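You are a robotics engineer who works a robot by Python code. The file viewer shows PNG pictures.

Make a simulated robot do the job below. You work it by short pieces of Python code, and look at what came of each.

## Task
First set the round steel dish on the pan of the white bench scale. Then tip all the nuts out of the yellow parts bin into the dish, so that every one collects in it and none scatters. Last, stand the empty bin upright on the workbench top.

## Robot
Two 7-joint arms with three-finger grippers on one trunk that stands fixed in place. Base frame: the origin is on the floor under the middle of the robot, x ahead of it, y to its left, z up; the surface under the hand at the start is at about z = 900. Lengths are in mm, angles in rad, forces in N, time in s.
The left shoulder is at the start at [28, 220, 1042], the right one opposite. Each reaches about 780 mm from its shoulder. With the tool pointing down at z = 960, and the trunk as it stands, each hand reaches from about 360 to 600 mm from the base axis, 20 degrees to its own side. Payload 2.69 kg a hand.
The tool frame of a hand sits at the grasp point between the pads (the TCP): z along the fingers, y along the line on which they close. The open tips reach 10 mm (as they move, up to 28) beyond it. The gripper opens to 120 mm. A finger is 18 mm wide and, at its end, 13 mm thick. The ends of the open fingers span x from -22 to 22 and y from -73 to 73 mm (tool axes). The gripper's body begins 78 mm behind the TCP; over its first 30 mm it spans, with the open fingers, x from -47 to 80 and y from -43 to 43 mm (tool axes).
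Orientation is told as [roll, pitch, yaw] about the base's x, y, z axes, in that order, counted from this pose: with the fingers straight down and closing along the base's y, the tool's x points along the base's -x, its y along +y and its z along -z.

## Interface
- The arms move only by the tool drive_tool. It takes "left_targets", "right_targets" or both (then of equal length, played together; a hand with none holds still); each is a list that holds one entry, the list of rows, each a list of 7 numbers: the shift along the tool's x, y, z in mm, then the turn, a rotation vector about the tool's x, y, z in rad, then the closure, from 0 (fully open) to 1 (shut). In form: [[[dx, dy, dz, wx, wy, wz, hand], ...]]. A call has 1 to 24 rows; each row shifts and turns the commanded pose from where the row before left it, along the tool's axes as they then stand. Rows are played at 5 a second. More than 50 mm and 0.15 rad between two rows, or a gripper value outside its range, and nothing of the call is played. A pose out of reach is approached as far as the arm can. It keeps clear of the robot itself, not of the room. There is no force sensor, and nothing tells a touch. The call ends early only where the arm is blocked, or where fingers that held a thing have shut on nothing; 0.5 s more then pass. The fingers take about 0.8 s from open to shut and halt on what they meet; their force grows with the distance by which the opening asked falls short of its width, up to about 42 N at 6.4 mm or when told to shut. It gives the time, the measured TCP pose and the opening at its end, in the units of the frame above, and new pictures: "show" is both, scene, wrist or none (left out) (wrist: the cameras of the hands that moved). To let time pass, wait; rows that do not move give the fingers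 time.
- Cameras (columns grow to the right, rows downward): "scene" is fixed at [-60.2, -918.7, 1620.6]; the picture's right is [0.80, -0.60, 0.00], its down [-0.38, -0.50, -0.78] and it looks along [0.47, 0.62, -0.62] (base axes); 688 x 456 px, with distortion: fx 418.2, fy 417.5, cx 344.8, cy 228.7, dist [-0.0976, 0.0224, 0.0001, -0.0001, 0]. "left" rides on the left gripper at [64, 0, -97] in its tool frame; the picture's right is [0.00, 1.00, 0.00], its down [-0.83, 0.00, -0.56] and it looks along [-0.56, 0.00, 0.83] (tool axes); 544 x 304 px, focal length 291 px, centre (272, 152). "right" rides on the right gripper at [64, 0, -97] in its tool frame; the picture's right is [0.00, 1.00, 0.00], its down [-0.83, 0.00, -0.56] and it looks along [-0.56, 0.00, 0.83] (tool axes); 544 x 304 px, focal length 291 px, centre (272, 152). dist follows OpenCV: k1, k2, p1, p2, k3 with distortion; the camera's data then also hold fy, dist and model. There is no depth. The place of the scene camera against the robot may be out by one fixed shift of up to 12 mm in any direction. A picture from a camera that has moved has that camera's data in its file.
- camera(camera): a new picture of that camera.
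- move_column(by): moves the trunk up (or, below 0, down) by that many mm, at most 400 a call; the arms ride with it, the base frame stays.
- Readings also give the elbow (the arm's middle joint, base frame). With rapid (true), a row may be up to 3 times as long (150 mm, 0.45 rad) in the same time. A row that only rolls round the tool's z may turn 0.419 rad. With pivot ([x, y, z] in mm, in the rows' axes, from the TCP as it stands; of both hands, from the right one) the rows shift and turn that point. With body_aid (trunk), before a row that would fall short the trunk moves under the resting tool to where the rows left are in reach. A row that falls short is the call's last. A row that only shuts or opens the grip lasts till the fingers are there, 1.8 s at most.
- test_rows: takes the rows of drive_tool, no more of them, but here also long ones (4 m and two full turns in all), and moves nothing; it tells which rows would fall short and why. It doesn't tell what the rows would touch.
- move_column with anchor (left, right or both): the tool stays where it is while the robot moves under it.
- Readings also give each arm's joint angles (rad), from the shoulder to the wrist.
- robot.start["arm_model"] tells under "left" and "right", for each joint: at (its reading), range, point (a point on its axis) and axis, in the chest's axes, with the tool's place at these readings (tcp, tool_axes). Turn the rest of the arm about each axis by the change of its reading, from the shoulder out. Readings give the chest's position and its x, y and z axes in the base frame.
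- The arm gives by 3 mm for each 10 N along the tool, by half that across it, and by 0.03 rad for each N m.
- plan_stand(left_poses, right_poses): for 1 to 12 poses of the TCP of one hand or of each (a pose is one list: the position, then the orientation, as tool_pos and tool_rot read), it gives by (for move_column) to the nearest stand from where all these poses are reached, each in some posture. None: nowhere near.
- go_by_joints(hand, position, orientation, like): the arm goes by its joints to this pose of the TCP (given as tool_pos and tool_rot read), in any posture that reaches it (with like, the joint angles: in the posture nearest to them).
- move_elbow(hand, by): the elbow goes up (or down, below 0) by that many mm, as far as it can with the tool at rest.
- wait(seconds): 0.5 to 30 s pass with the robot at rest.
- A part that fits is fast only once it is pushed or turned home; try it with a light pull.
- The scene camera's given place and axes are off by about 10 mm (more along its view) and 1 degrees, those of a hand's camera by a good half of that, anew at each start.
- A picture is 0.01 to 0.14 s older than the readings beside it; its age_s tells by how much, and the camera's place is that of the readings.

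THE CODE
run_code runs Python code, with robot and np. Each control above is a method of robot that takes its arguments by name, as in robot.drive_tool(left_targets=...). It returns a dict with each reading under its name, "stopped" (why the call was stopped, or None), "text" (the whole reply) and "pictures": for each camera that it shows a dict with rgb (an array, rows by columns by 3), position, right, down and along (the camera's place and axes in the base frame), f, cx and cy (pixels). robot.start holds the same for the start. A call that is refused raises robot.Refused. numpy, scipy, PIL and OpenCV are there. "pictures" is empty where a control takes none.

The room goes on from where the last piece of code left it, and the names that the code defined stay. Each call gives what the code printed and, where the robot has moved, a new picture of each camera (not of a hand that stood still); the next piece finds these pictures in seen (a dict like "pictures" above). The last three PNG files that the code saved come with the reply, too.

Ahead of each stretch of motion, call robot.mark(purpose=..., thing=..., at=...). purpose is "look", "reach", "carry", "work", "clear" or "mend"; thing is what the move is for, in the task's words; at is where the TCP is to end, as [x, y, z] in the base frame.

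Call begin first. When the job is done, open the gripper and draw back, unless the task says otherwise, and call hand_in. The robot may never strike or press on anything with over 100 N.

Request:
begin()

```text
The code runs in /workdir/runs/start0.
clock: 0.0
left_tool_pos: [277.1, -46.1, 1203.3]
left_tool_rot: [0.0, -0.002, 0.0]
left_grip_width: 120.3
left_joint angles: [2.96, -0.108, 1.34, 0.904, -0.469, -1.974, 1.121]
left_elbow: [161.1, 157.2, 1296.3]
right_tool_pos: [288.7, -393.4, 1202.7]
right_tool_rot: [0.0, 0.002, 0.001]
right_grip_width: 120.2
right_joint angles: [2.96, -0.201, -1.337, 1.201, 0.545, -1.962, -1.082]
right_elbow: [164.4, -188.0, 1299.2]
trunk travel left (down, up): [-405.0, 33.0]
chest position: [8.6, 0.3, 1047.7]
chest axes: [[0.9598, 0.0, -0.2807], [0.0, 1.0, 0.0], [0.2807, 0.0, 0.9598]]
at 0 s; pictures: scene, right, left
```

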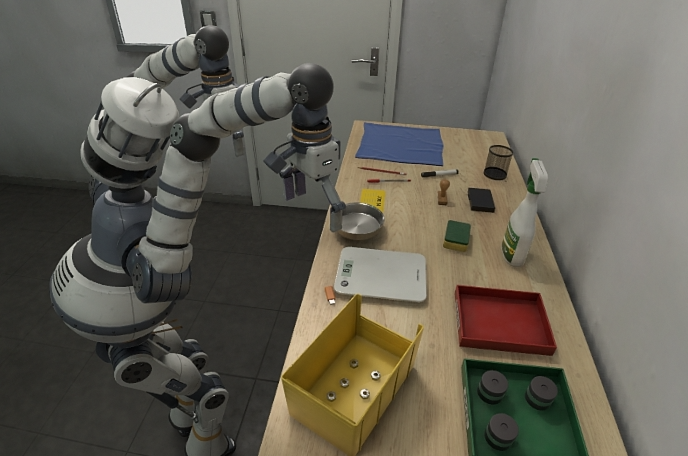

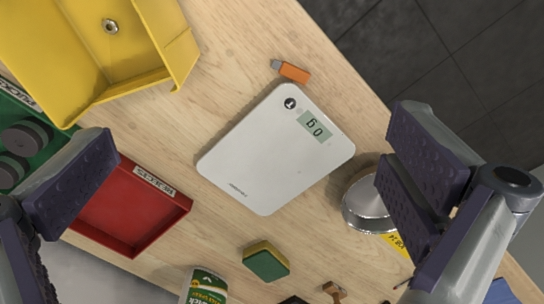

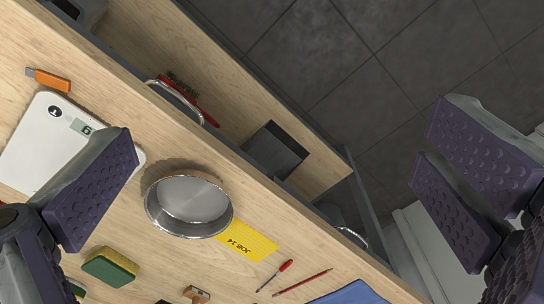

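```python
import cv2, json
from PIL import Image
s=robot.start
print(s.keys())
for k,p in s['pictures'].items():
    print(k,{a:b for a,b in p.items() if a!='rgb'})
print(s['arm_model'])
def big(rgb,name,box=None,sc=3):
    im=Image.fromarray(np.asarray(rgb).astype(np.uint8))
    if box: im=im.crop(box)
    im=im.resize((int(im.width*sc),int(im.height*sc)),Image.BICUBIC); im.save(name)
P0=s['pictures']
big(P0['scene']['rgb'],'a.png',(260,180,480,456),4)
big(P0['right']['rgb'],'b.png',None,3)
big(P0['left']['rgb'],'c.png',None,3)
```

```text
dict_keys(['stopped', 'text', 'clock', 'left_tool_pos', 'left_tool_rot', 'left_grip_width', 'left_joint angles', 'left_elbow', 'right_tool_pos', 'right_tool_rot', 'right_grip_width', 'right_joint angles', 'right_elbow', 'trunk travel left (down, up)', 'chest position', 'chest axes', 'pictures', 'arm_model'])
scene {'position': array([ -60.2, -918.7, 1620.6]), 'right': array([ 0.7963, -0.6049,  0.    ]), 'down': array([-0.3762, -0.4951, -0.7832]), 'along': array([ 0.4738,  0.6236, -0.6218]), 'f': 418.2, 'cx': 344.8, 'cy': 228.7, 'fy': 417.5, 'dist': array([-0.0976,  0.0224,  0.0001, -0.0001,  0.    ]), 'model': 'radial', 'age_s': 0.129}
right {'position': array([ 224.4, -393.1, 1299.9]), 'right': array([-4.2e-03,  1.0e+00,  3.0e-04]), 'down': array([0.8317, 0.0033, 0.5552]), 'along': array([ 0.5552,  0.0025, -0.8317]), 'f': 291.4, 'cx': 272.0, 'cy': 152.0, 'age_s': 0.02}
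left {'position': array([ 212.6,  -47.5, 1300.5]), 'right': array([ 0.0051,  1.    , -0.0015]), 'down': array([ 0.8295, -0.0034,  0.5585]), 'along': array([ 0.5585, -0.0041, -0.8295]), 'f': 291.4, 'cx': 272.0, 'cy': 152.0, 'age_s': 0.03}
{'left': {'at': [2.96008, -0.10891, 1.33971, 0.90408, -0.47002, -1.97432, 1.12033], 'range': [[-1.15192, 2.96706], [-0.40143, 2.56563], [-2.56563, 2.56563], [0.03491, 2.51327], [-2.86234, 2.86234], [-2.00713, 2.00713], [-3.00197, 3.00197]], 'point': [[20.0, 154.2, 0.0], [20.0, 220.2, 0.0], [35.7, 210.7, 85.4], [78.1, 161.2, 280.6], [102.0, 104.5, 347.1], [151.9, -46.8, 436.7], [167.4, -46.8, 383.9]], 'axis': [[0.0, -1.0, 0.0], [-0.9836, 0.0, 0.1806], [-0.1795, 0.1087, -0.9777], [0.9619, 0.2276, -0.1513], [-0.273, 0.8277, -0.4903], [-0.8638, -0.4353, -0.2538], [-0.2823, 0.0008, 0.9593]], 'slides': [False, False, False, False, False, False, False], 'tcp': [214.1, -47.0, 225.3], 'tool_axes': [[-0.9593, 0.0002, -0.2823], [0.0004, 1.0, -0.0008], [0.2823, -0.0008, -0.9593]]}, 'right': {'at': [2.96008, -0.20159, -1.33675, 1.20131, 0.54454, -1.96105, -1.08176], 'range': [[-1.15192, 2.96706], [-0.40143, 2.56563], [-2.56563, 2.56563], [0.03491, 2.51327], [-2.86234, 2.86234], [-2.00713, 2.00713], [-3.00197, 3.00197]], 'point': [[20.0, -154.2, 0.0], [20.0, -220.2, 0.0], [35.5, -202.7, 84.2], [79.0, -188.9, 284.9], [107.6, -244.1, 350.7], [164.1, -393.4, 439.8], [179.6, -393.4, 387.0]], 'axis': [[0.0, -1.0, 0.0], [0.9836, 0.0, -0.1806], [0.1769, 0.2002, 0.9637], [0.9484, 0.2272, -0.2213], [0.3094, -0.8165, 0.4876], [-0.8474, -0.4693, -0.2482], [0.2813, -0.0004, -0.9596]], 'slides': [False, False, False, False, False, False, False], 'tcp': [226.1, -393.5, 228.3], 'tool_axes': [[-0.9596, 0.0006, -0.2813], [0.0007, 1.0, -0.0003], [0.2813, -0.0004, -0.9596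]]}}
at 0 s; pictures: a.png, b.png, c.png
```

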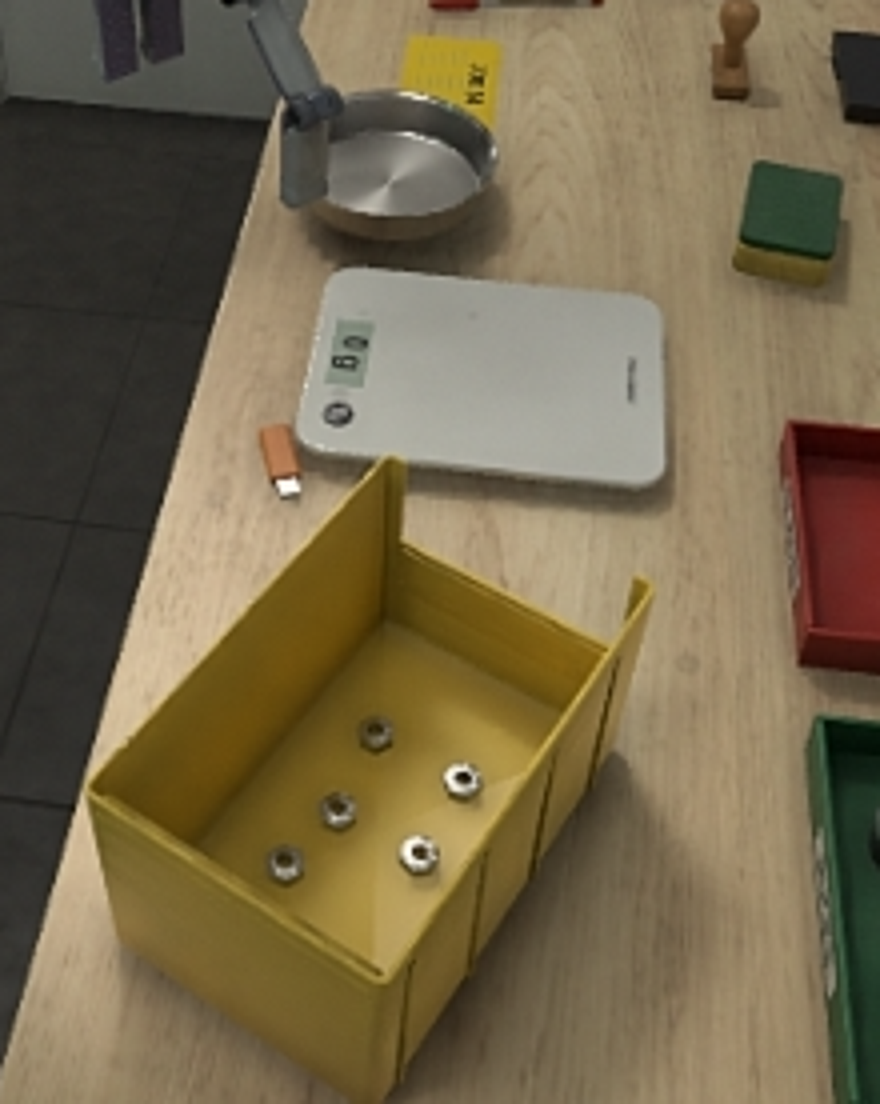

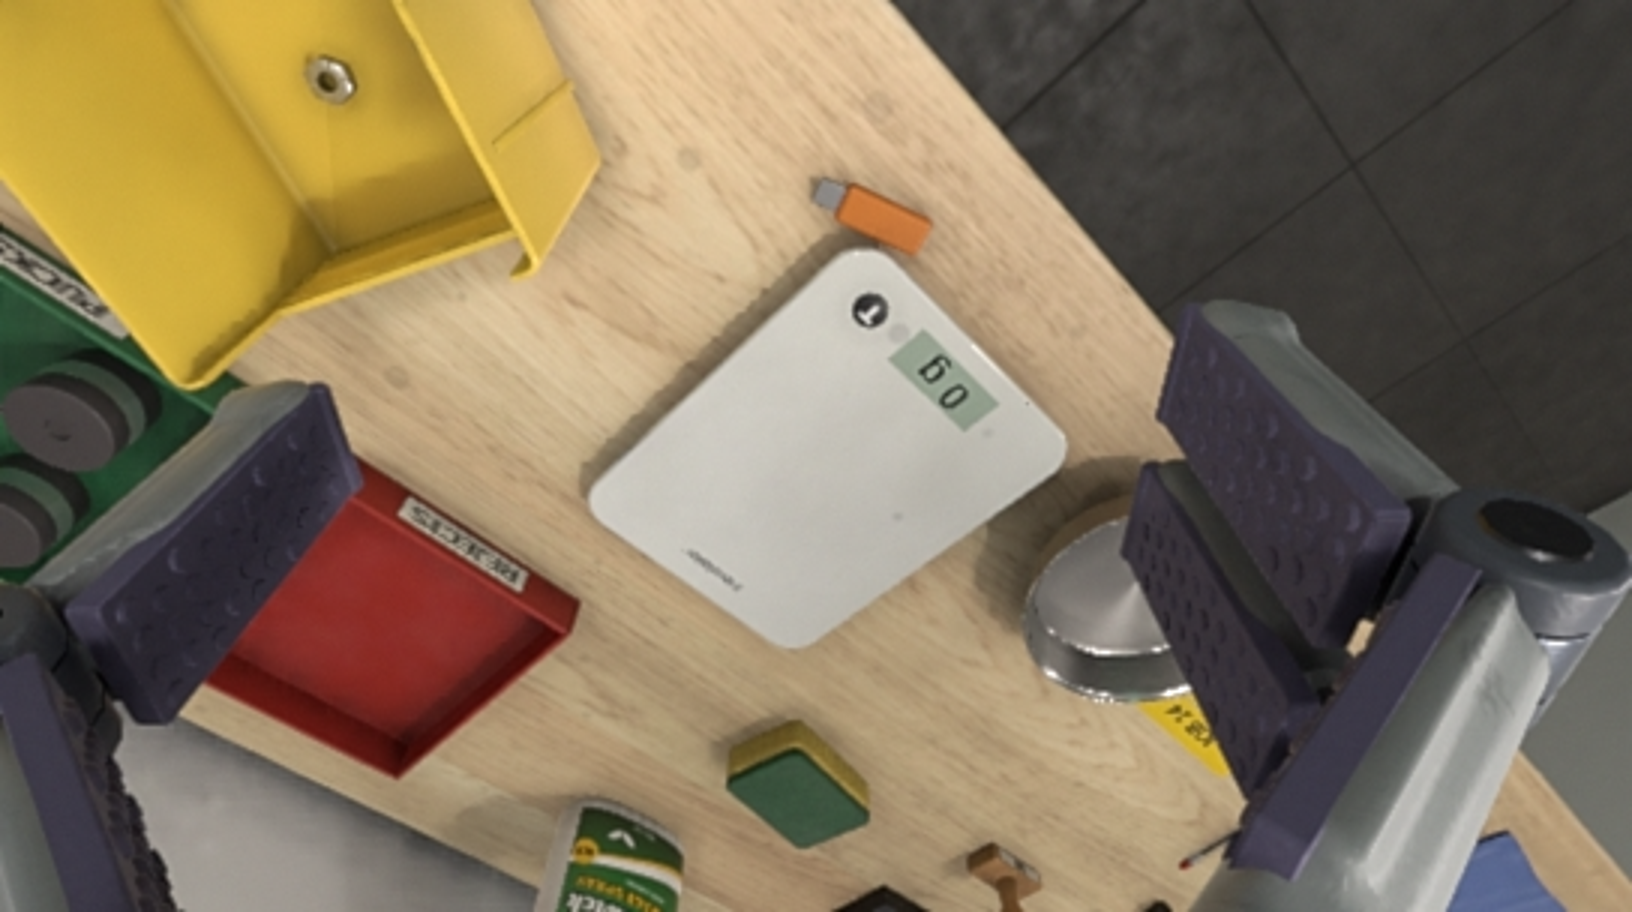

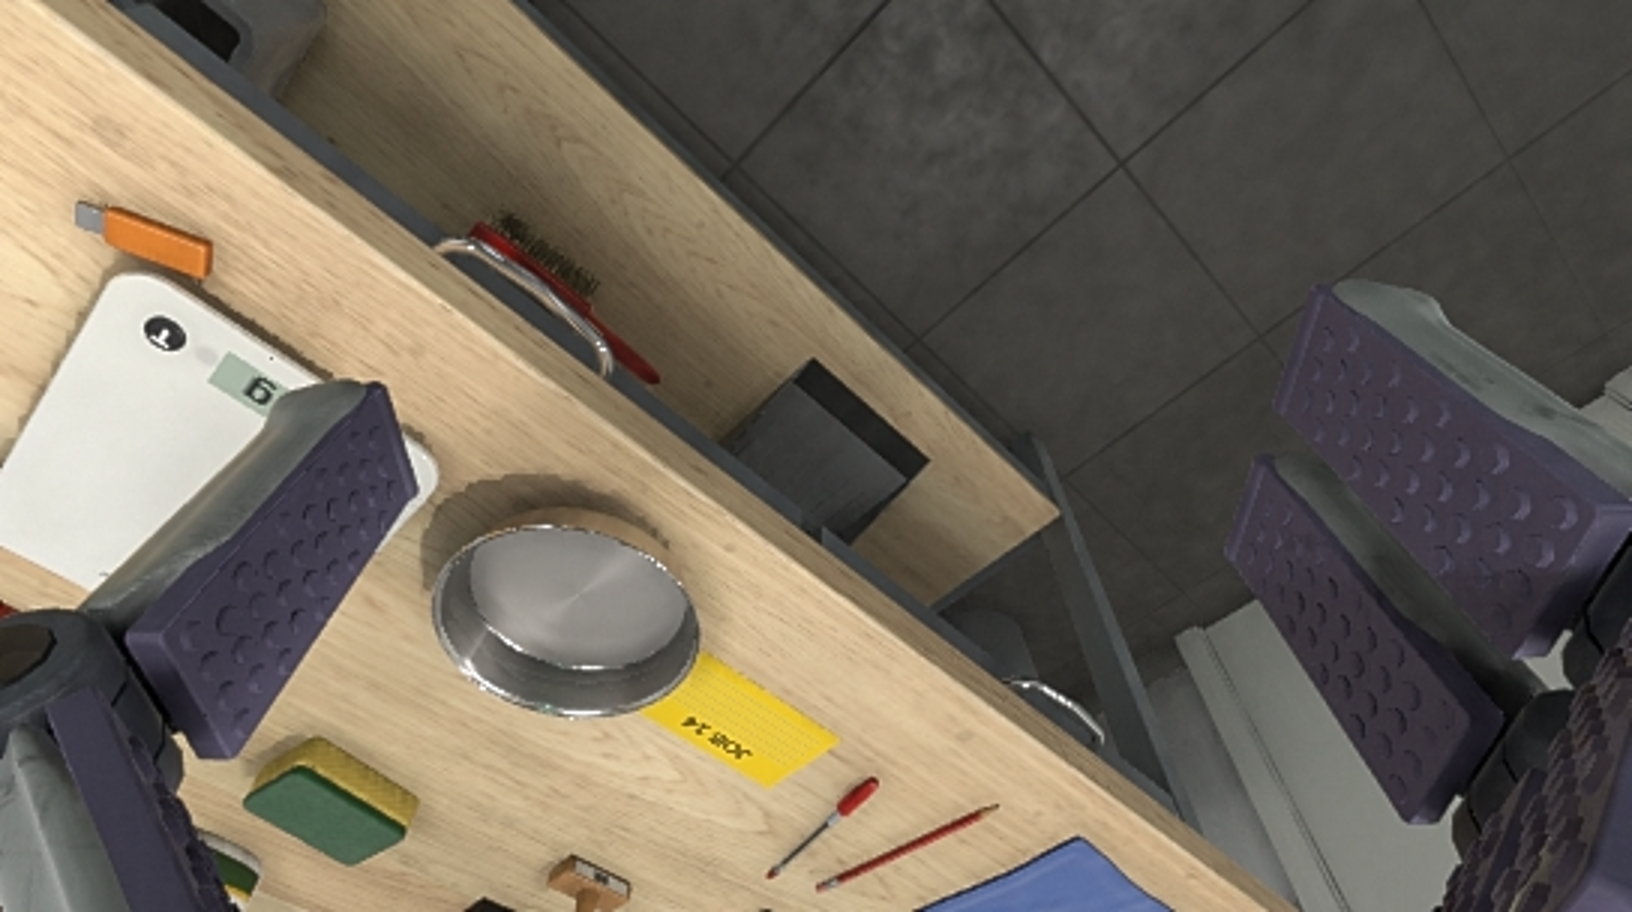

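```python
from scipy.spatial.transform import Rotation as Rot
from scipy.optimize import least_squares
np.set_printoptions(precision=3,suppress=True,linewidth=150)
def ray(p,u,v):
    fx=p['f']; fy=p.get('fy',fx)
    if 'dist' in p:
        K=np.array([[fx,0,p['cx']],[0,fy,p['cy']],[0,0,1]])
        x,y=cv2.undistortPoints(np.array([[[u,v]]],float),K,np.array(p['dist']))[0,0]
    else: x=(u-p['cx'])/fx;y=(v-p['cy'])/fy
    d=np.array(p['along'])+x*np.array(p['right'])+y*np.array(p['down'])
    return np.array(p['position']),d/np.linalg.norm(d)
def onz(p,u,v,z):
    o,d=ray(p,u,v); return o+d*(z-o[2])/d[2]
def proj(p,X):
    X=np.atleast_2d(X)-np.array(p['position'])
    z=X@np.array(p['along']);x=X@np.array(p['right'])/z;y=X@np.array(p['down'])/z
    if 'dist' in p:
        k1,k2,p1,p2,k3=p['dist'];r2=x*x+y*y;g=1+k1*r2+k2*r2**2+k3*r2**3
        x,y=x*g+2*p1*x*y+p2*(r2+2*x*x),y*g+p1*(r2+2*y*y)+2*p2*x*y
    return np.stack([p['cx']+p['f']*x,p['cy']+p.get('fy',p['f'])*y],-1)
def tri(*obs):
    A=np.zeros((3,3));b=np.zeros(3);rs=[]
    for p,u,v in obs:
        o,d=ray(p,u,v);M=np.eye(3)-np.outer(d,d);A+=M;b+=M@o;rs.append((o,M))
    X=np.linalg.solve(A,b)
    return X,[round(float(np.linalg.norm(M@(X-o))),1) for o,M in rs]
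S,Rr,L=P0['scene'],P0['right'],P0['left']
def sa(x,y): return (S,260+x/4,180+y/4)
def rb(x,y): return (Rr,x/3,y/3)
def lc(x,y): return (L,x/3,y/3)
print('T button',tri(sa(338,413),rb(869,311),lc(164,333)), tri(rb(869,311),lc(164,333)))
print('usb tip',tri(sa(288,488),rb(828,193),lc(90,216)),tri(rb(828,193),lc(90,216)))
print('g',tri(sa(345,362),rb(932,371),lc(258,389)))
print('nut',tri(sa(376,733),rb(331,78)),tri(sa(462,779),rb(331,78)))
print('bin front-left top',tri(sa(388,459),rb(530,270)))
print('bin front-right top',tri(sa(650,585),rb(186,385)))
print('lip left',tri(sa(402,543),rb(515,234)))
print('dish centre',tri(sa(392,183),lc(580,593)))
print('card corner',tri(sa(502,40),lc(773,786)),tri(sa(502,40),lc(773,786),rb(1225,775)))
print('card corner',tri(sa(408,37),lc(838,741)))
big(S['rgb'],'a.png',(275,285,435,456),7)
big(Rr['rgb'],'b.png',(0,0,220,140),7)
big(L['rgb'],'c.png',(130,150,250,250),10)
```

```text
T button (array([ 386.24, -364.42,  909.98]), [26.6, 13.2, 13.5]) (array([ 399.002, -366.928,  913.825]), [0.3, 0.3])
usb tip (array([ 334.407, -385.343,  894.736]), [25.9, 13.2, 12.8]) (array([ 345.908, -387.024,  900.806]), [0.3, 0.3])
g (array([ 417.547, -331.054,  909.636]), [27.6, 14.2, 13.6])
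nut (array([ 260.946, -570.067,  935.554]), [31.1, 31.1]) (array([ 281.584, -595.179,  894.633]), [18.1, 18.1])
bin front-left top (array([ 318.816, -485.864, 1011.975]), [19.4, 19.4])
bin front-right top (array([ 364.021, -618.831, 1013.26 ]), [18.2, 18.2])
lip left (array([ 318.891, -503.461,  966.766]), [22.8, 22.8])
dish centre (array([ 554.433, -191.892,  899.722]), [21.7, 21.7])
card corner (array([749.247, -85.573, 892.548]), [22.3, 22.3]) (array([755.114, -89.126, 895.623]), [28.1, 17.6, 13.9])
card corner (array([690.011, -39.414, 896.895]), [24.5, 24.5])
at 0 s; pictures: a.png, b.png, c.png
```

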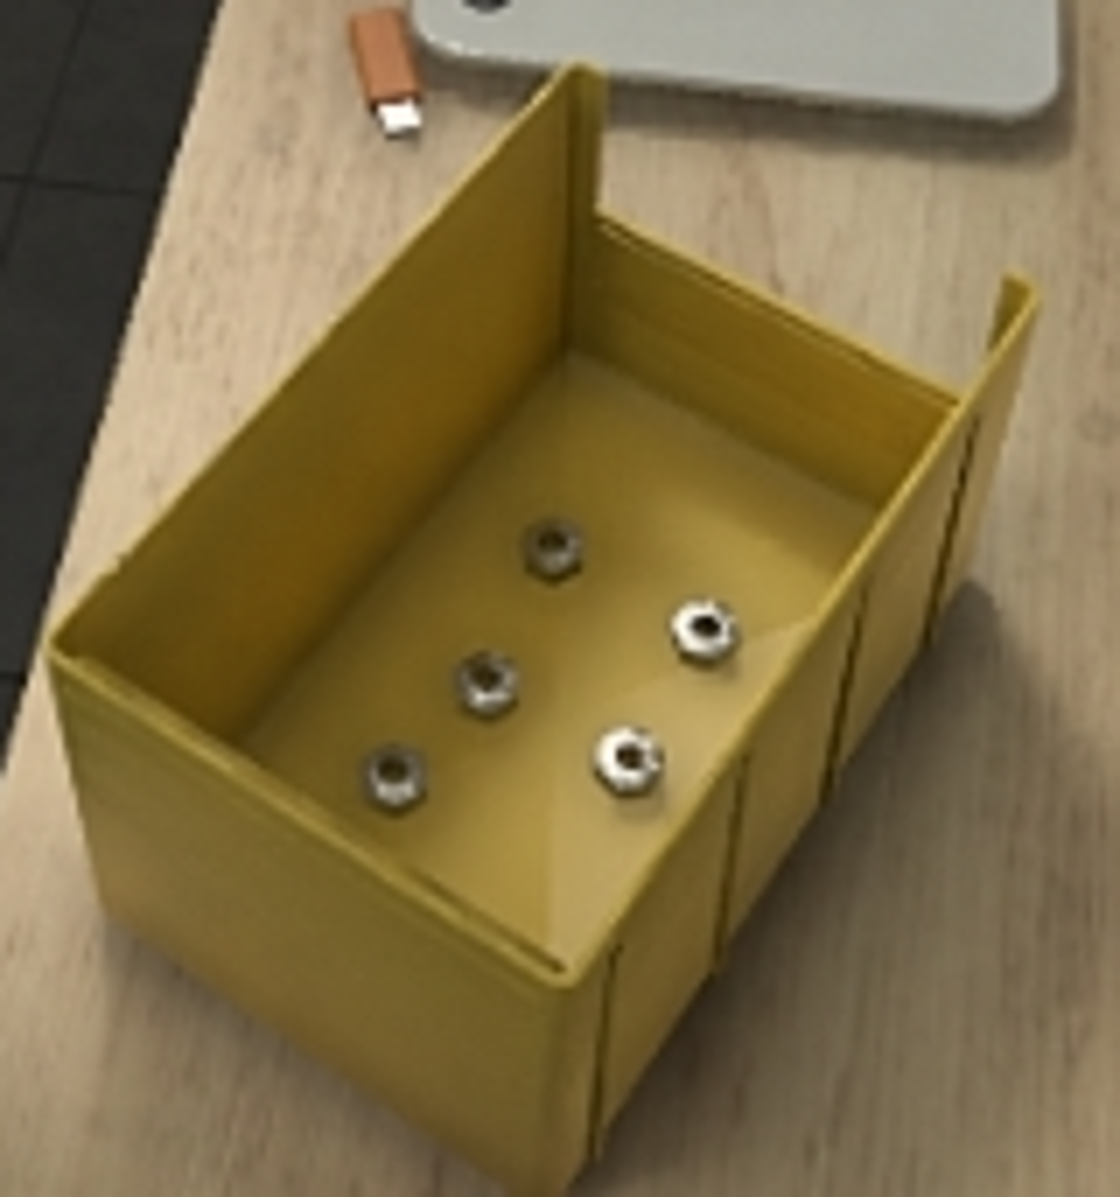

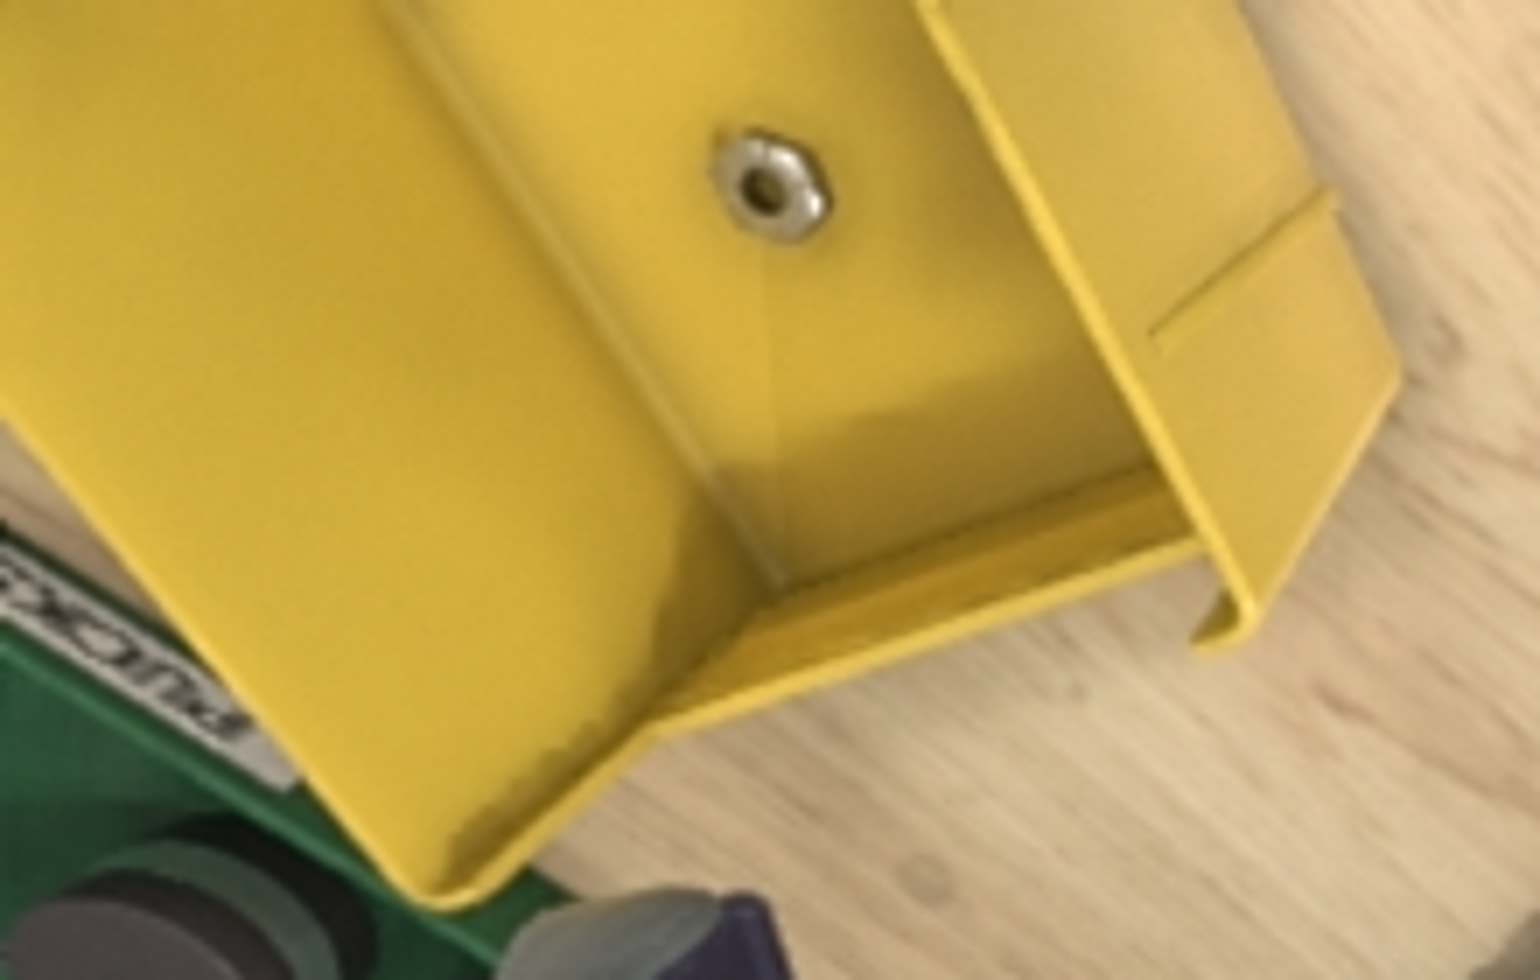

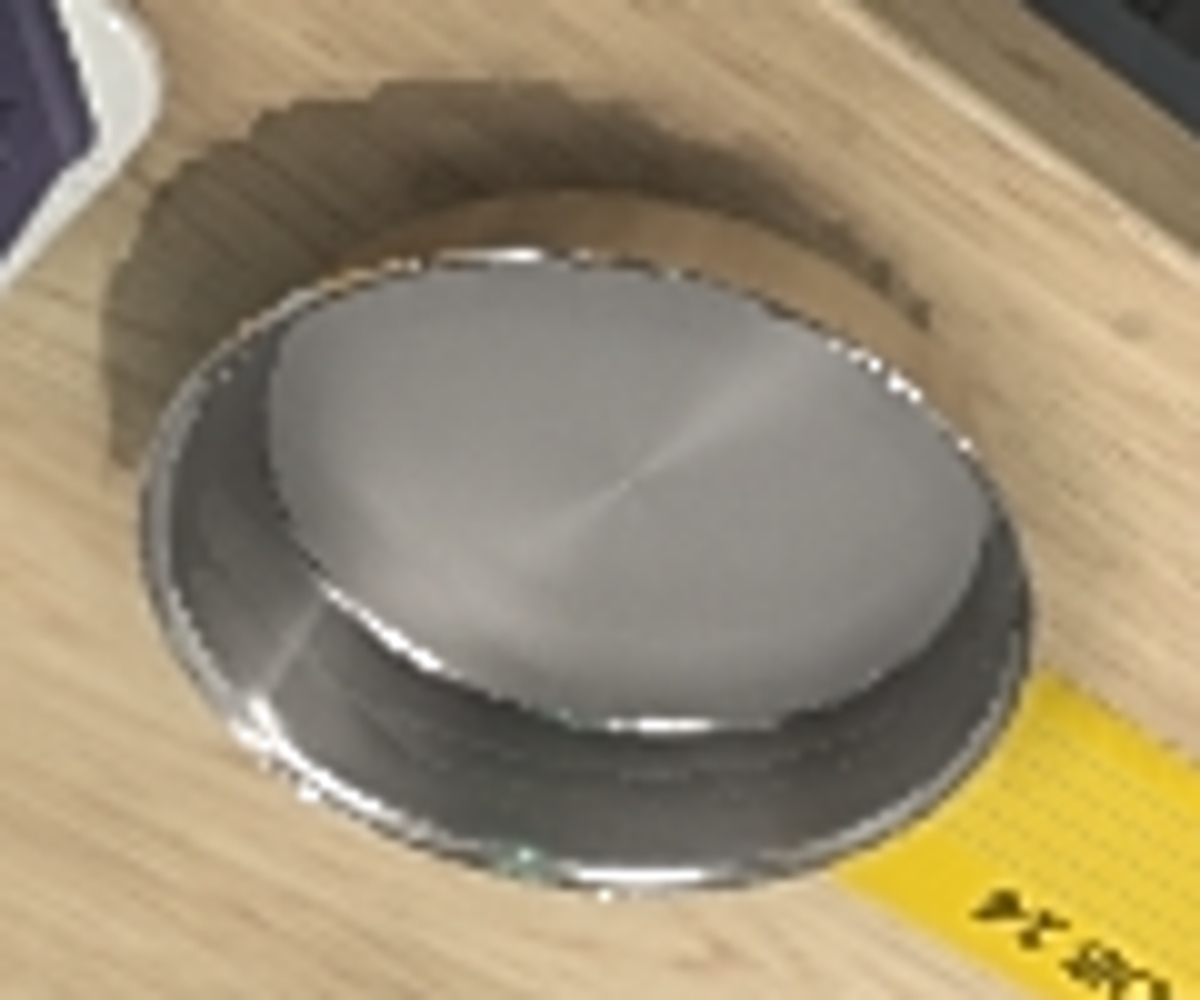

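```python
from PIL import ImageDraw
def grid(rgb,name,box,sc,step=10,pts=None,lines=None):
    im=Image.fromarray(np.asarray(rgb).astype(np.uint8)).crop(box)
    im=im.resize((int(im.width*sc),int(im.height*sc)),Image.BICUBIC)
    d=ImageDraw.Draw(im)
    f=lambda u,v:((u+0.5-box[0])*sc,(v+0.5-box[1])*sc)
    if step:
        for u in range((box[0]//step+1)*step,box[2],step):
            x=f(u,0)[0]; d.line([(x,0),(x,8)],fill=(0,255,255)); d.text((x-8,10),str(u),fill=(0,255,255))
        for v in range((box[1]//step+1)*step,box[3],step):
            y=f(0,v)[1]; d.line([(0,y),(8,y)],fill=(0,255,255)); d.text((10,y-5),str(v),fill=(0,255,255))
    if pts is not None:
        for u,v in pts:
            x,y=f(u,v); d.ellipse([x-2,y-2,x+2,y+2],outline=(255,0,255))
    if lines is not None:
        for ln in lines:
            d.line([f(u,v) for u,v in ln],fill=(255,0,255))
    im.save(name)
grid(S['rgb'],'a.png',(315,110,565,360),5.5,0)
grid(Rr['rgb'],'b.png',(60,40,544,304),3.6,0)
grid(L['rgb'],'c.png',(0,50,484,304),3.6,0)
```

```text
at 0 s; pictures: a.png, b.png, c.png
```

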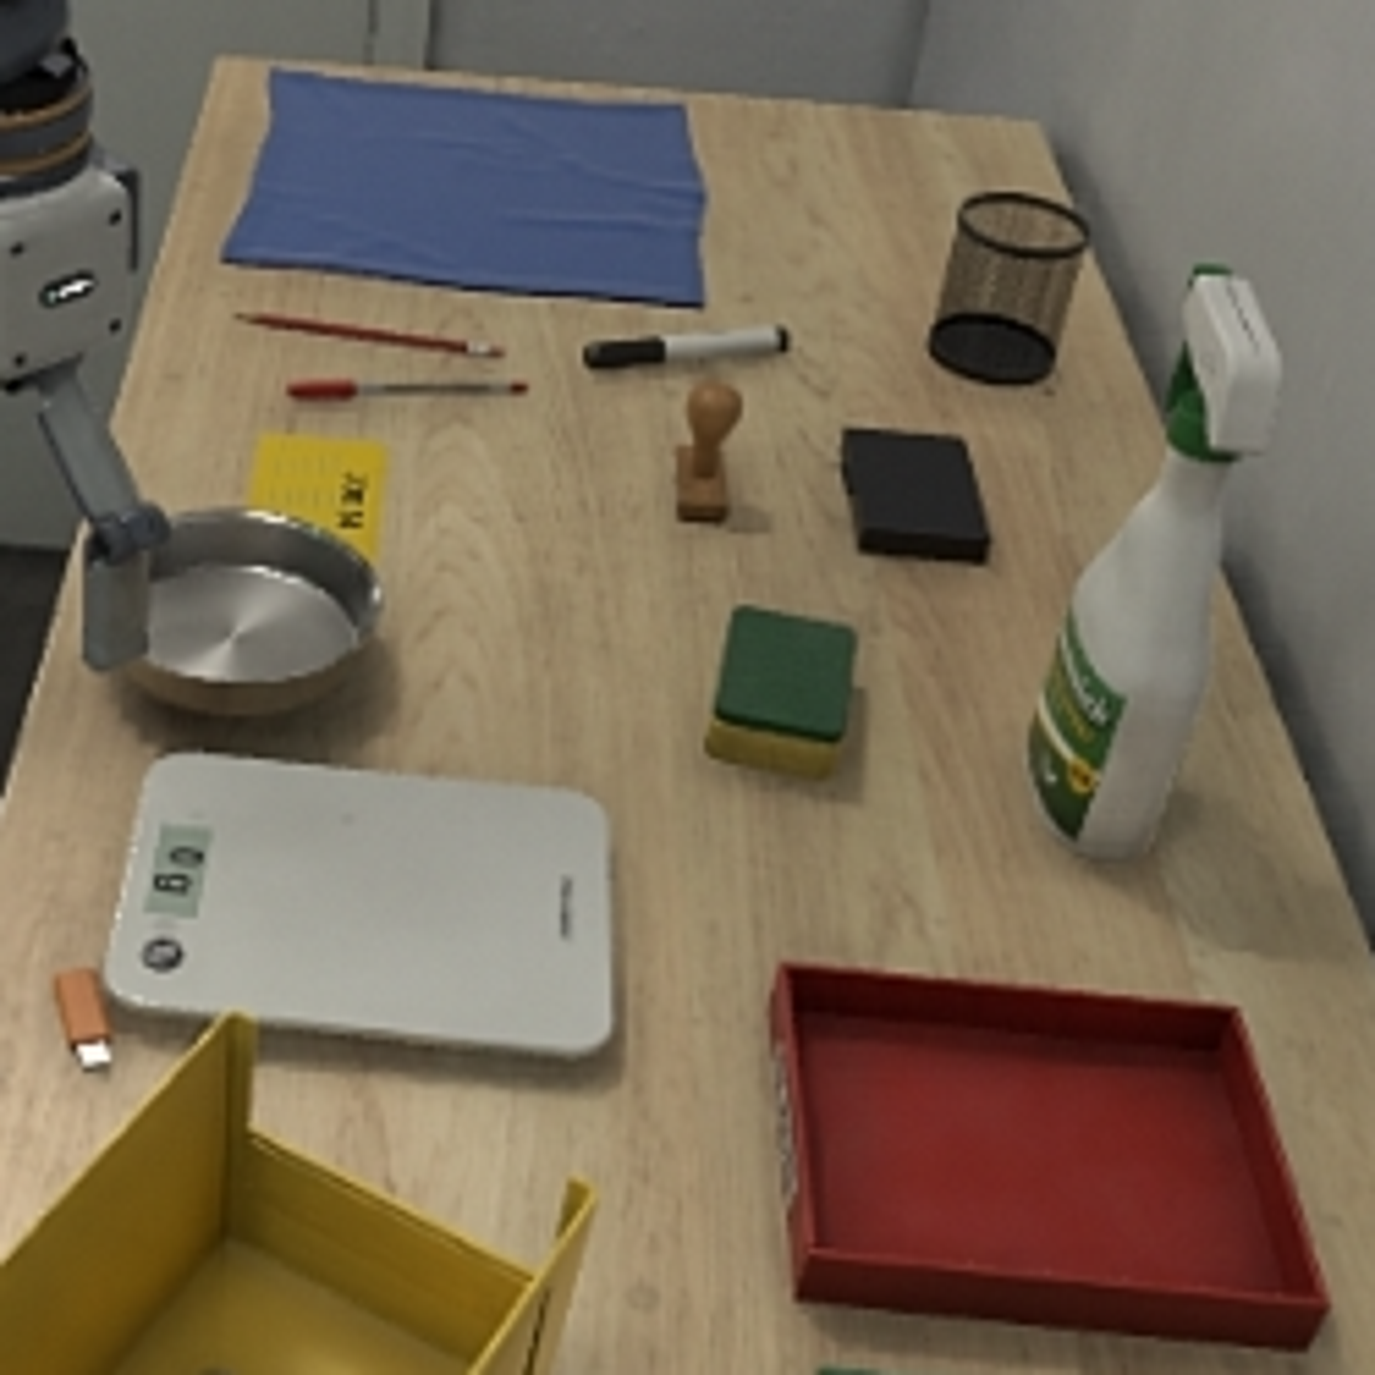

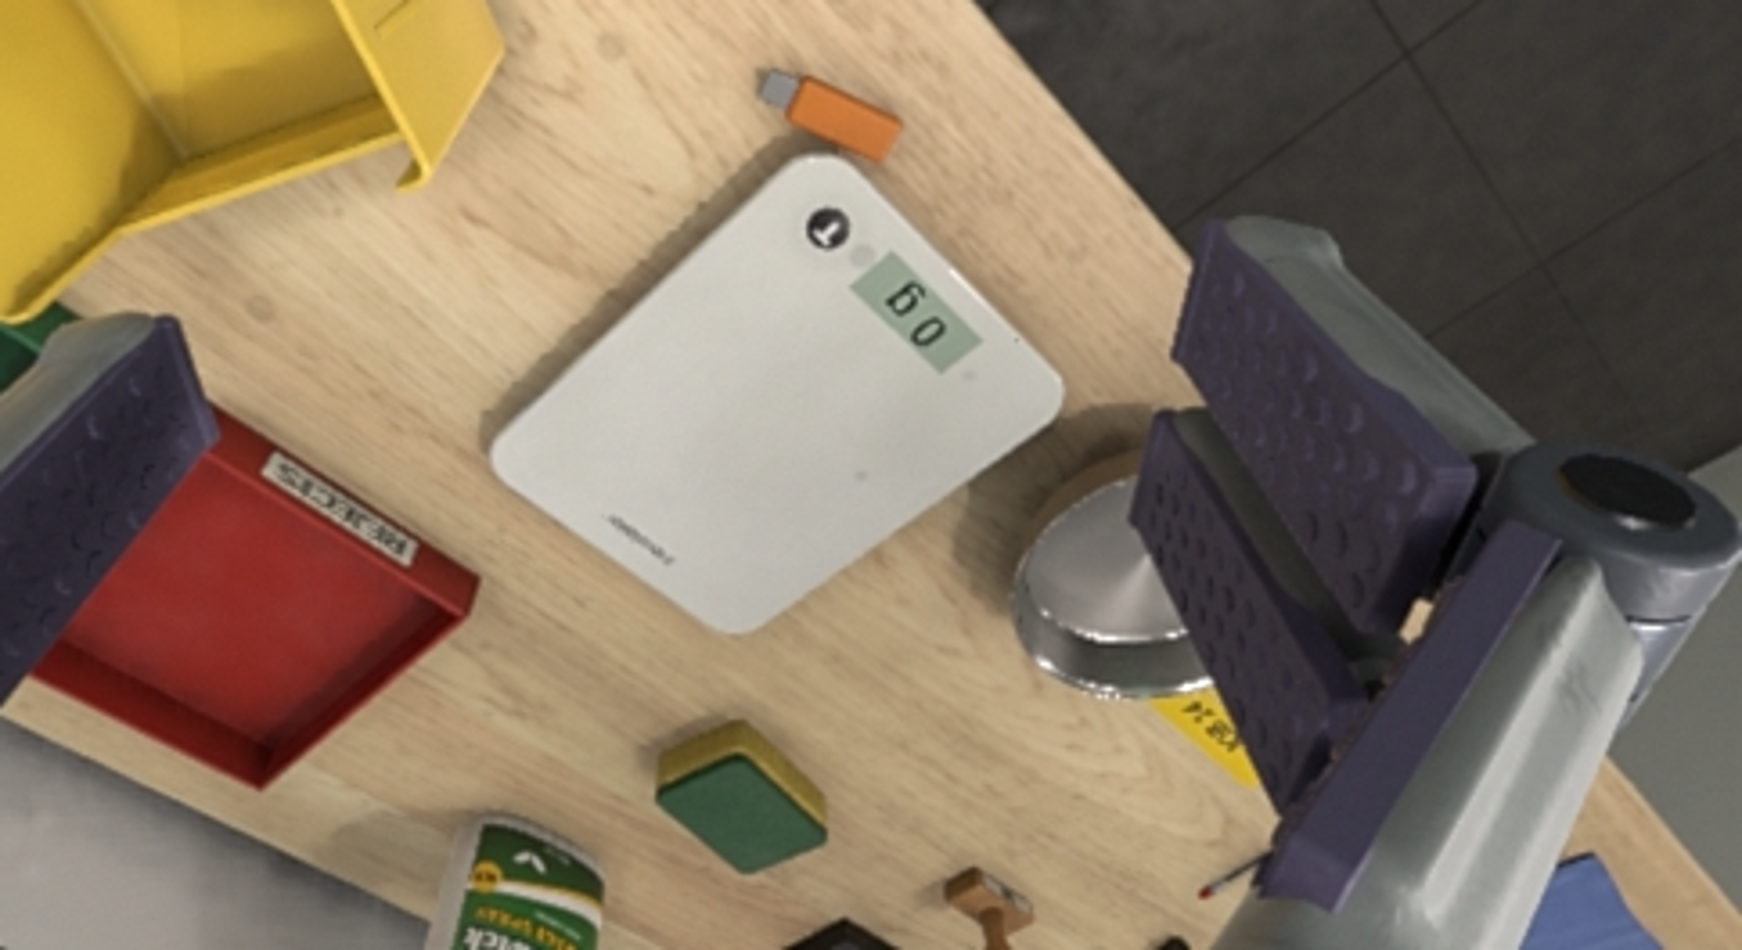

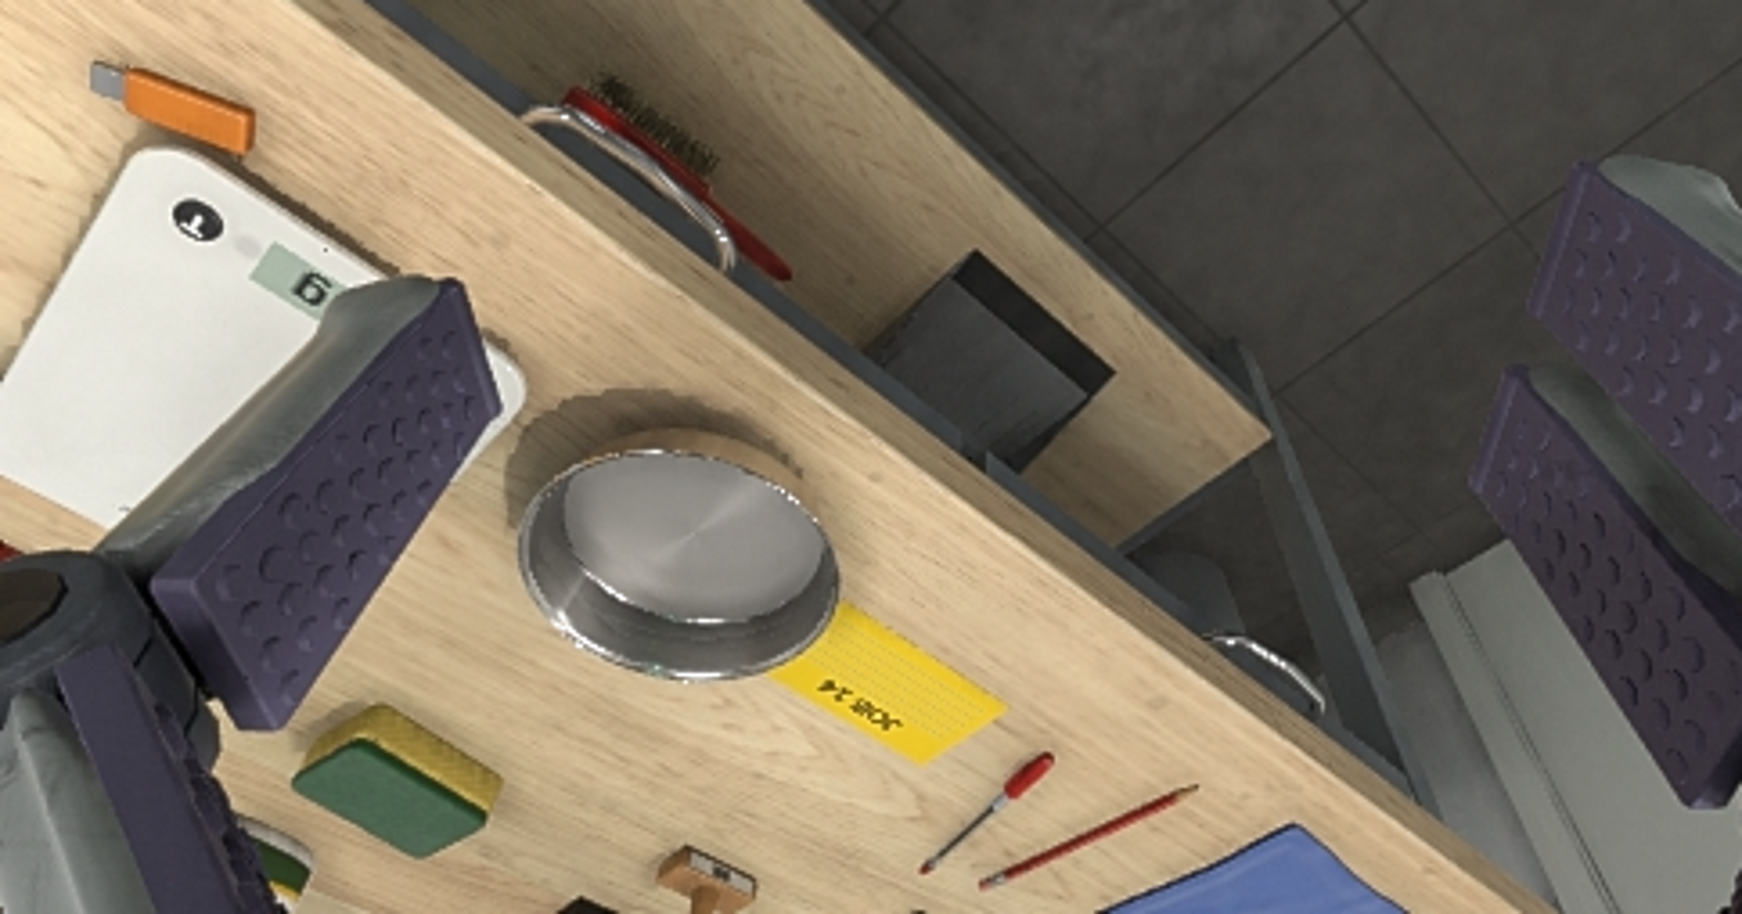

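```python
R0=np.diag([-1.,1,-1])
def rpy2R(r): return Rot.from_euler('xyz',r).as_matrix()@R0
def R2rpy(R): return Rot.from_matrix(R@R0.T).as_euler('xyz')
def pose(r,h): return np.array(r[h+'_tool_pos'],float),rpy2R(r[h+'_tool_rot'])
def camR(p): 
    M=np.stack([p['right'],p['down'],p['along']],1); u,_,vt=np.linalg.svd(M); return u@vt
def corr(p,c):
    q=dict(p);M=camR(p)
    q['position']=np.array(p['position'])+M@c[:3]
    M2=M@Rot.from_rotvec(c[3:6]).as_matrix()
    q['right'],q['down'],q['along']=M2.T
    return q
for h in ['left','right']:
    t,R=pose(s,h); print(h,R.T@(P0[h]['position']-t),R.T@camR(P0[h]))
A=lambda x,y:('S0',315+x/5.5,110+y/5.5)
A4=lambda x,y:('S0',260+x/4,180+y/4)
A7=lambda x,y:('S0',275+x/7,285+y/7)
B=lambda x,y:('R0',60+x/3.6,40+y/3.6)
B7=lambda x,y:('R0',x/7,y/7)
C=lambda x,y:('L0',x/3.6,50+y/3.6)
views={'S0':('scene',S),'R0':('right',Rr),'L0':('left',L)}
pts={
'T':[A(162,954),B(827,228),C(197,220)],
'usb':[A(93,1053),B(778,88),C(108,79)],
'disp1':[A(145,912),B(891,251),C(273,242)],
'disp2':[A(197,917),B(850,288),C(249,277)],
'disp3':[A(160,824),B(983,341)],
'disp4':[A(212,827),B(944,373)],
'spot':[A(348,818),B(861,476)],
'logo':[A(565,908),B(641,540)],
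'card1':[A(389,439),C(926,764)],
'card2':[A(260,434),C(1006,709)],
'penend':[A(528,387),B(1201,896),C(921,873)],
'pencap':[A(287,391),C(1052,755)],
'pencil1':[A(234,317),C(1198,787)],
'pencil2':[A(504,352),C(980,886)],
'cloth':[A(222,262),B(1592,854),C(1296,824)],
'red1':[A(781,966),B(467,614)],
'red2':[A(1240,1008),B(261,789)],
'dishc':[A(236,636),('L0',130+63.2,150+48.0)],
'knot':[A(643,1296),B(260,307)],
'binFL':[A7(575,64),B7(1248,630)],
'binFR':[A7(1037,288),B7(428,905)],
'nut':[A7(705,627),B7(765,190)],
'sp1':[A(738,606),B(826,830),C(487,818)],
'sp2':[A(857,625),B(748,874),C(420,858)],
}
ontable=['card1','card2','knot']
# finger points in tool frame
fpts={'tn':([9,-60,10],[B(175,318),C(461,282)]),'tf':([-9,-60,10],[B(219,437),C(503,410)]),
'f1n':([22,60,10],[B(1212,222),C(1579,164)]),'f1f':([4,60,10],[B(1172,356),C(1528,310)]),
'f2n':([-4,60,10],[B(1157,413),C(1507,368)]),'f2f':([-22,60,10],[B(1130,519),C(1469,484)])}
for k,(x,ob) in fpts.items():
    for (v,u,w),h in zip(ob,['right','left']):
        t,R=pose(s,h); print(k,h,proj(P0[h],t+R@np.array(x))[0],(round(u,1),round(w,1)))
grid(S['rgb'],'a.png',(255,120,365,245),10,0,pts=proj(S,[pose(s,'right')[0]+pose(s,'right')[1]@np.array(x[0]) for x in fpts.values()]))
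```

```text
left [ 64.305  -1.4   -97.329] [[-0.005 -0.831 -0.557]
 [ 1.    -0.003 -0.004]
 [ 0.002 -0.557  0.831]]
right [ 64.494   0.364 -97.071] [[ 0.003 -0.831 -0.557]
 [ 1.     0.002  0.002]
 [-0.    -0.557  0.831]]
tn right [124.56  118.702] (108.6, 128.3)
tn left [130.996 118.957] (128.1, 128.3)
tf right [135.821 154.854] (120.8, 161.4)
tf left [142.055 154.961] (139.7, 163.9)
f1n right [425.748  89.482] (396.7, 101.7)
f1n left [432.083  87.648] (438.6, 95.6)
f1f right [413.055 130.084] (385.6, 138.9)
f1f left [419.2   128.486] (424.4, 136.1)
f2n right [408.055 146.075] (381.4, 154.7)
f2n left [414.128 144.566] (418.6, 152.2)
f2f right [397.994 178.258] (373.9, 184.2)
f2f left [403.921 176.922] (408.1, 184.4)
at 0 s; pictures: a.png
```

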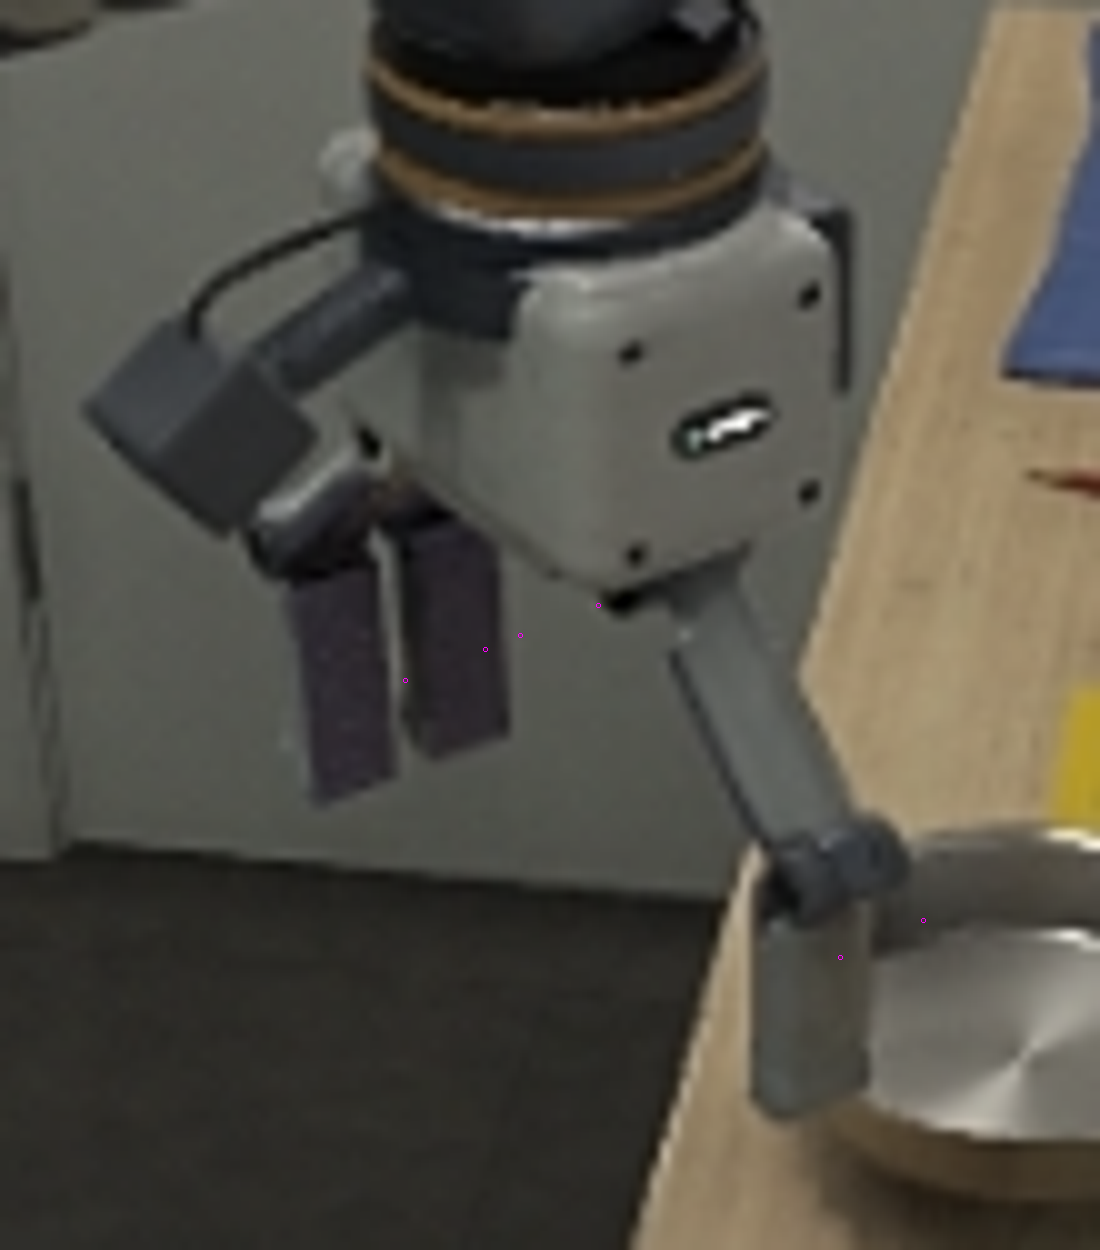

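```python
A10=lambda x,y:('S0',255+x/10,120+y/10)
fpts['f1n'][1].append(A10(315,807));fpts['f1f'][1].append(A10(397,775));fpts['f2n'][1].append(A10(435,760));fpts['f2f'][1].append(A10(510,735))
CAMT=np.array([64.4,0,-97.2]); CAMR=np.array([[0,-0.831,-0.557],[1,0,0],[0,-0.557,0.831]]); u_,_,vt_=np.linalg.svd(CAMR); CAMR=u_@vt_
def toolfromcam(p):
    R=camR(p)@CAMR.T; return np.array(p['position'])-R@CAMT,R
fpose={'S0':pose(s,'right'),'R0':toolfromcam(Rr),'L0':toolfromcam(L)}
def BA(verbose=True):
    names=list(pts); fn=list(fpts); cams=['scene','right','left']; vn=[v for v in views if views[v][0]!='scene']
    X0=[tri(*[(views[v][1],u,w) for v,u,w in pts[n]])[0] for n in names]
    x0=np.concatenate([np.zeros(18),[900.],np.zeros(6*len(vn)),np.ravel([fpts[k][0] for k in fn]),np.ravel(X0)]).astype(float)
    def unpack(x):
        c={k:x[6*i:6*i+6] for i,k in enumerate(cams)}; i=19
        dv={k:x[i+6*j:i+6*j+6] for j,k in enumerate(vn)}; i+=6*len(vn)
        F=x[i:i+3*len(fn)].reshape(-1,3); i+=3*len(fn)
        return c,x[18],dv,F,x[i:].reshape(-1,3)
    def res(x,pr=False):
        c,zt,dv,F,X=unpack(x); r=[]
        V={v:corr(views[v][1],c[views[v][0]]+dv.get(v,0)) for v in views}
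        for n,Xp in zip(names,X):
            e=[proj(V[v],Xp)[0]-[u,w] for v,u,w in pts[n]]
            r+=list(np.ravel(e)/0.5)
            if n in ontable: r.append((Xp[2]-zt)/0.5)
            if pr: print(n,Xp.round(1),np.ravel(e).round(1))
        for n,Xp in zip(fn,F):
            e=[proj(V[v],fpose[v][0]+fpose[v][1]@Xp)[0]-[u,w] for v,u,w in fpts[n][1]]
            r+=list(np.ravel(e)/1.0); r+=list((Xp-fpts[n][0])/1.0)
            if pr: print(n,Xp.round(1),np.ravel(e).round(1))
        r+=list(c['scene']/[12,12,18,.017,.017,.017])
        for k in cams[1:]: r+=list(c[k]/[5,5,7,.01,.01,.01])
        for k in vn: r+=list(dv[k]/[.7,.7,.7,.003,.003,.003])
        r.append((zt-900)/5)
        return np.array(r)
    o=least_squares(res,x0,loss='soft_l1',f_scale=2,x_scale='jac')
    c,zt,dv,F,X=unpack(o.x)
    if verbose: res(o.x,True)
    print(c,zt,dv)
    return c,zt,{v:corr(views[v][1],c[views[v][0]]+dv.get(v,0)) for v in views},dict(zip(names,X))
CC,ZT,V,XP=BA()
```

```text
T [ 390.6 -358.2  919.9] [ 0.2  0.1  0.2  0.1 -0.1 -0.2]
usb [ 339.  -378.   907.1] [ 0.1  0.3  0.3 -0.2 -0.1  0.3]
disp1 [ 400.6 -332.3  919.4] [ 0.1 -0.   0.1  0.1 -0.  -0.2]
disp2 [ 416.8 -348.1  919.5] [-0.1 -0.1 -0.1 -0.1  0.   0.1]
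disp3 [ 440.6 -290.9  920.8] [ 0.2 -0.2  0.  -0.1]
disp4 [ 458.6 -305.2  918.5] [-0.2  0.2 -0.   0.2]
spot [ 514.1 -337.8  919. ] [ 0.1 -0.1  0.  -0.1]
logo [ 552.8 -441.3  919.8] [ 0.2 -0.3 -0.  -0.2]
card1 [764.2 -84.9 901.9] [-0.5  0.4 -0.1  0.6]
card2 [710.1 -36.4 902.2] [ 0.6 -0.   0.2 -0.4]
penend [874.1 -91.4 904.4] [-0.1 -0.2 -0.2  0.1  0.1 -0.1]
pencap [751.2  -9.  904. ] [ 0.  -0.1 -0.  -0.1]
pencil1 [782.5  81.4 904.4] [ 0.1 -0.3 -0.  -0.2]
pencil2 [891.8 -52.6 903.6] [-0.   0.1  0.   0.1]
cloth [827.5 149.4 901.1] [ 0.2 -0.4  0.1 -0.3 -0.1  0.1]
red1 [ 594.4 -529.1  928.7] [ 0.1 -0.2 -0.  -0.2]
red2 [ 734.2 -667.6  929. ] [ 0.  -0.1 -0.  -0.1]
dishc [ 565.1 -191.   911.6] [-0.  0.  0.  0.]
knot [ 437.6 -601.6  902. ] [-0.1  0.  -0.   0.1]
binFL [ 329.7 -477.6 1024.1] [ 0.3 -0.2  0.  -0.2]
binFR [ 375.8 -613.7 1024.7] [ 0.1 -0.1  0.  -0.1]
nut [ 292.1 -587.9  913.1] [-0.  0. -0.  0.]
sp1 [ 775.3 -343.6  926.9] [-0.1  1.1  0.2  1.  -0.1 -0.2]
sp2 [ 810.8 -391.4  931. ] [-0.4  0.2 -0.5  0.1  0.3  0.2]
tn [  8.7 -60.2   9.7] [ 0.   0.6  0.1 -0.8]
tf [ -9.  -60.1   9.9] [ 0.1  0.7 -0.  -0.6]
f1n [21.9 60.3 10. ] [-0.5 -0.3  0.3  0.2 -0.5 -0.2]
f1f [ 4.1 60.  10.1] [ 0.1 -0.  -0.2  0.2 -0.5  0.1]
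f2n [-4.  59.9 10.1] [ 0.1 -0.5 -0.1  0.6 -0.6  0.2]
f2f [-21.8  60.   10.2] [ 0.1 -0.1 -0.1  0.2 -0.3 -0.2]
{'scene': array([  9.28 , -16.404,   4.648,   0.012,   0.01 ,  -0.011]), 'right': array([10.469, -3.628, -5.338, -0.   , -0.003, -0.004]), 'left': array([-3.042, -2.7  ,  3.036,  0.005,  0.003,  0.003])} 902.0471316704975 {'R0': array([ 0.142, -0.067, -0.05 , -0.   , -0.   , -0.   ]), 'L0': array([-0.057, -0.051,  0.03 ,  0.   ,  0.   ,  0.   ])}
at 0 s; pictures: none, as the robot has not moved
```

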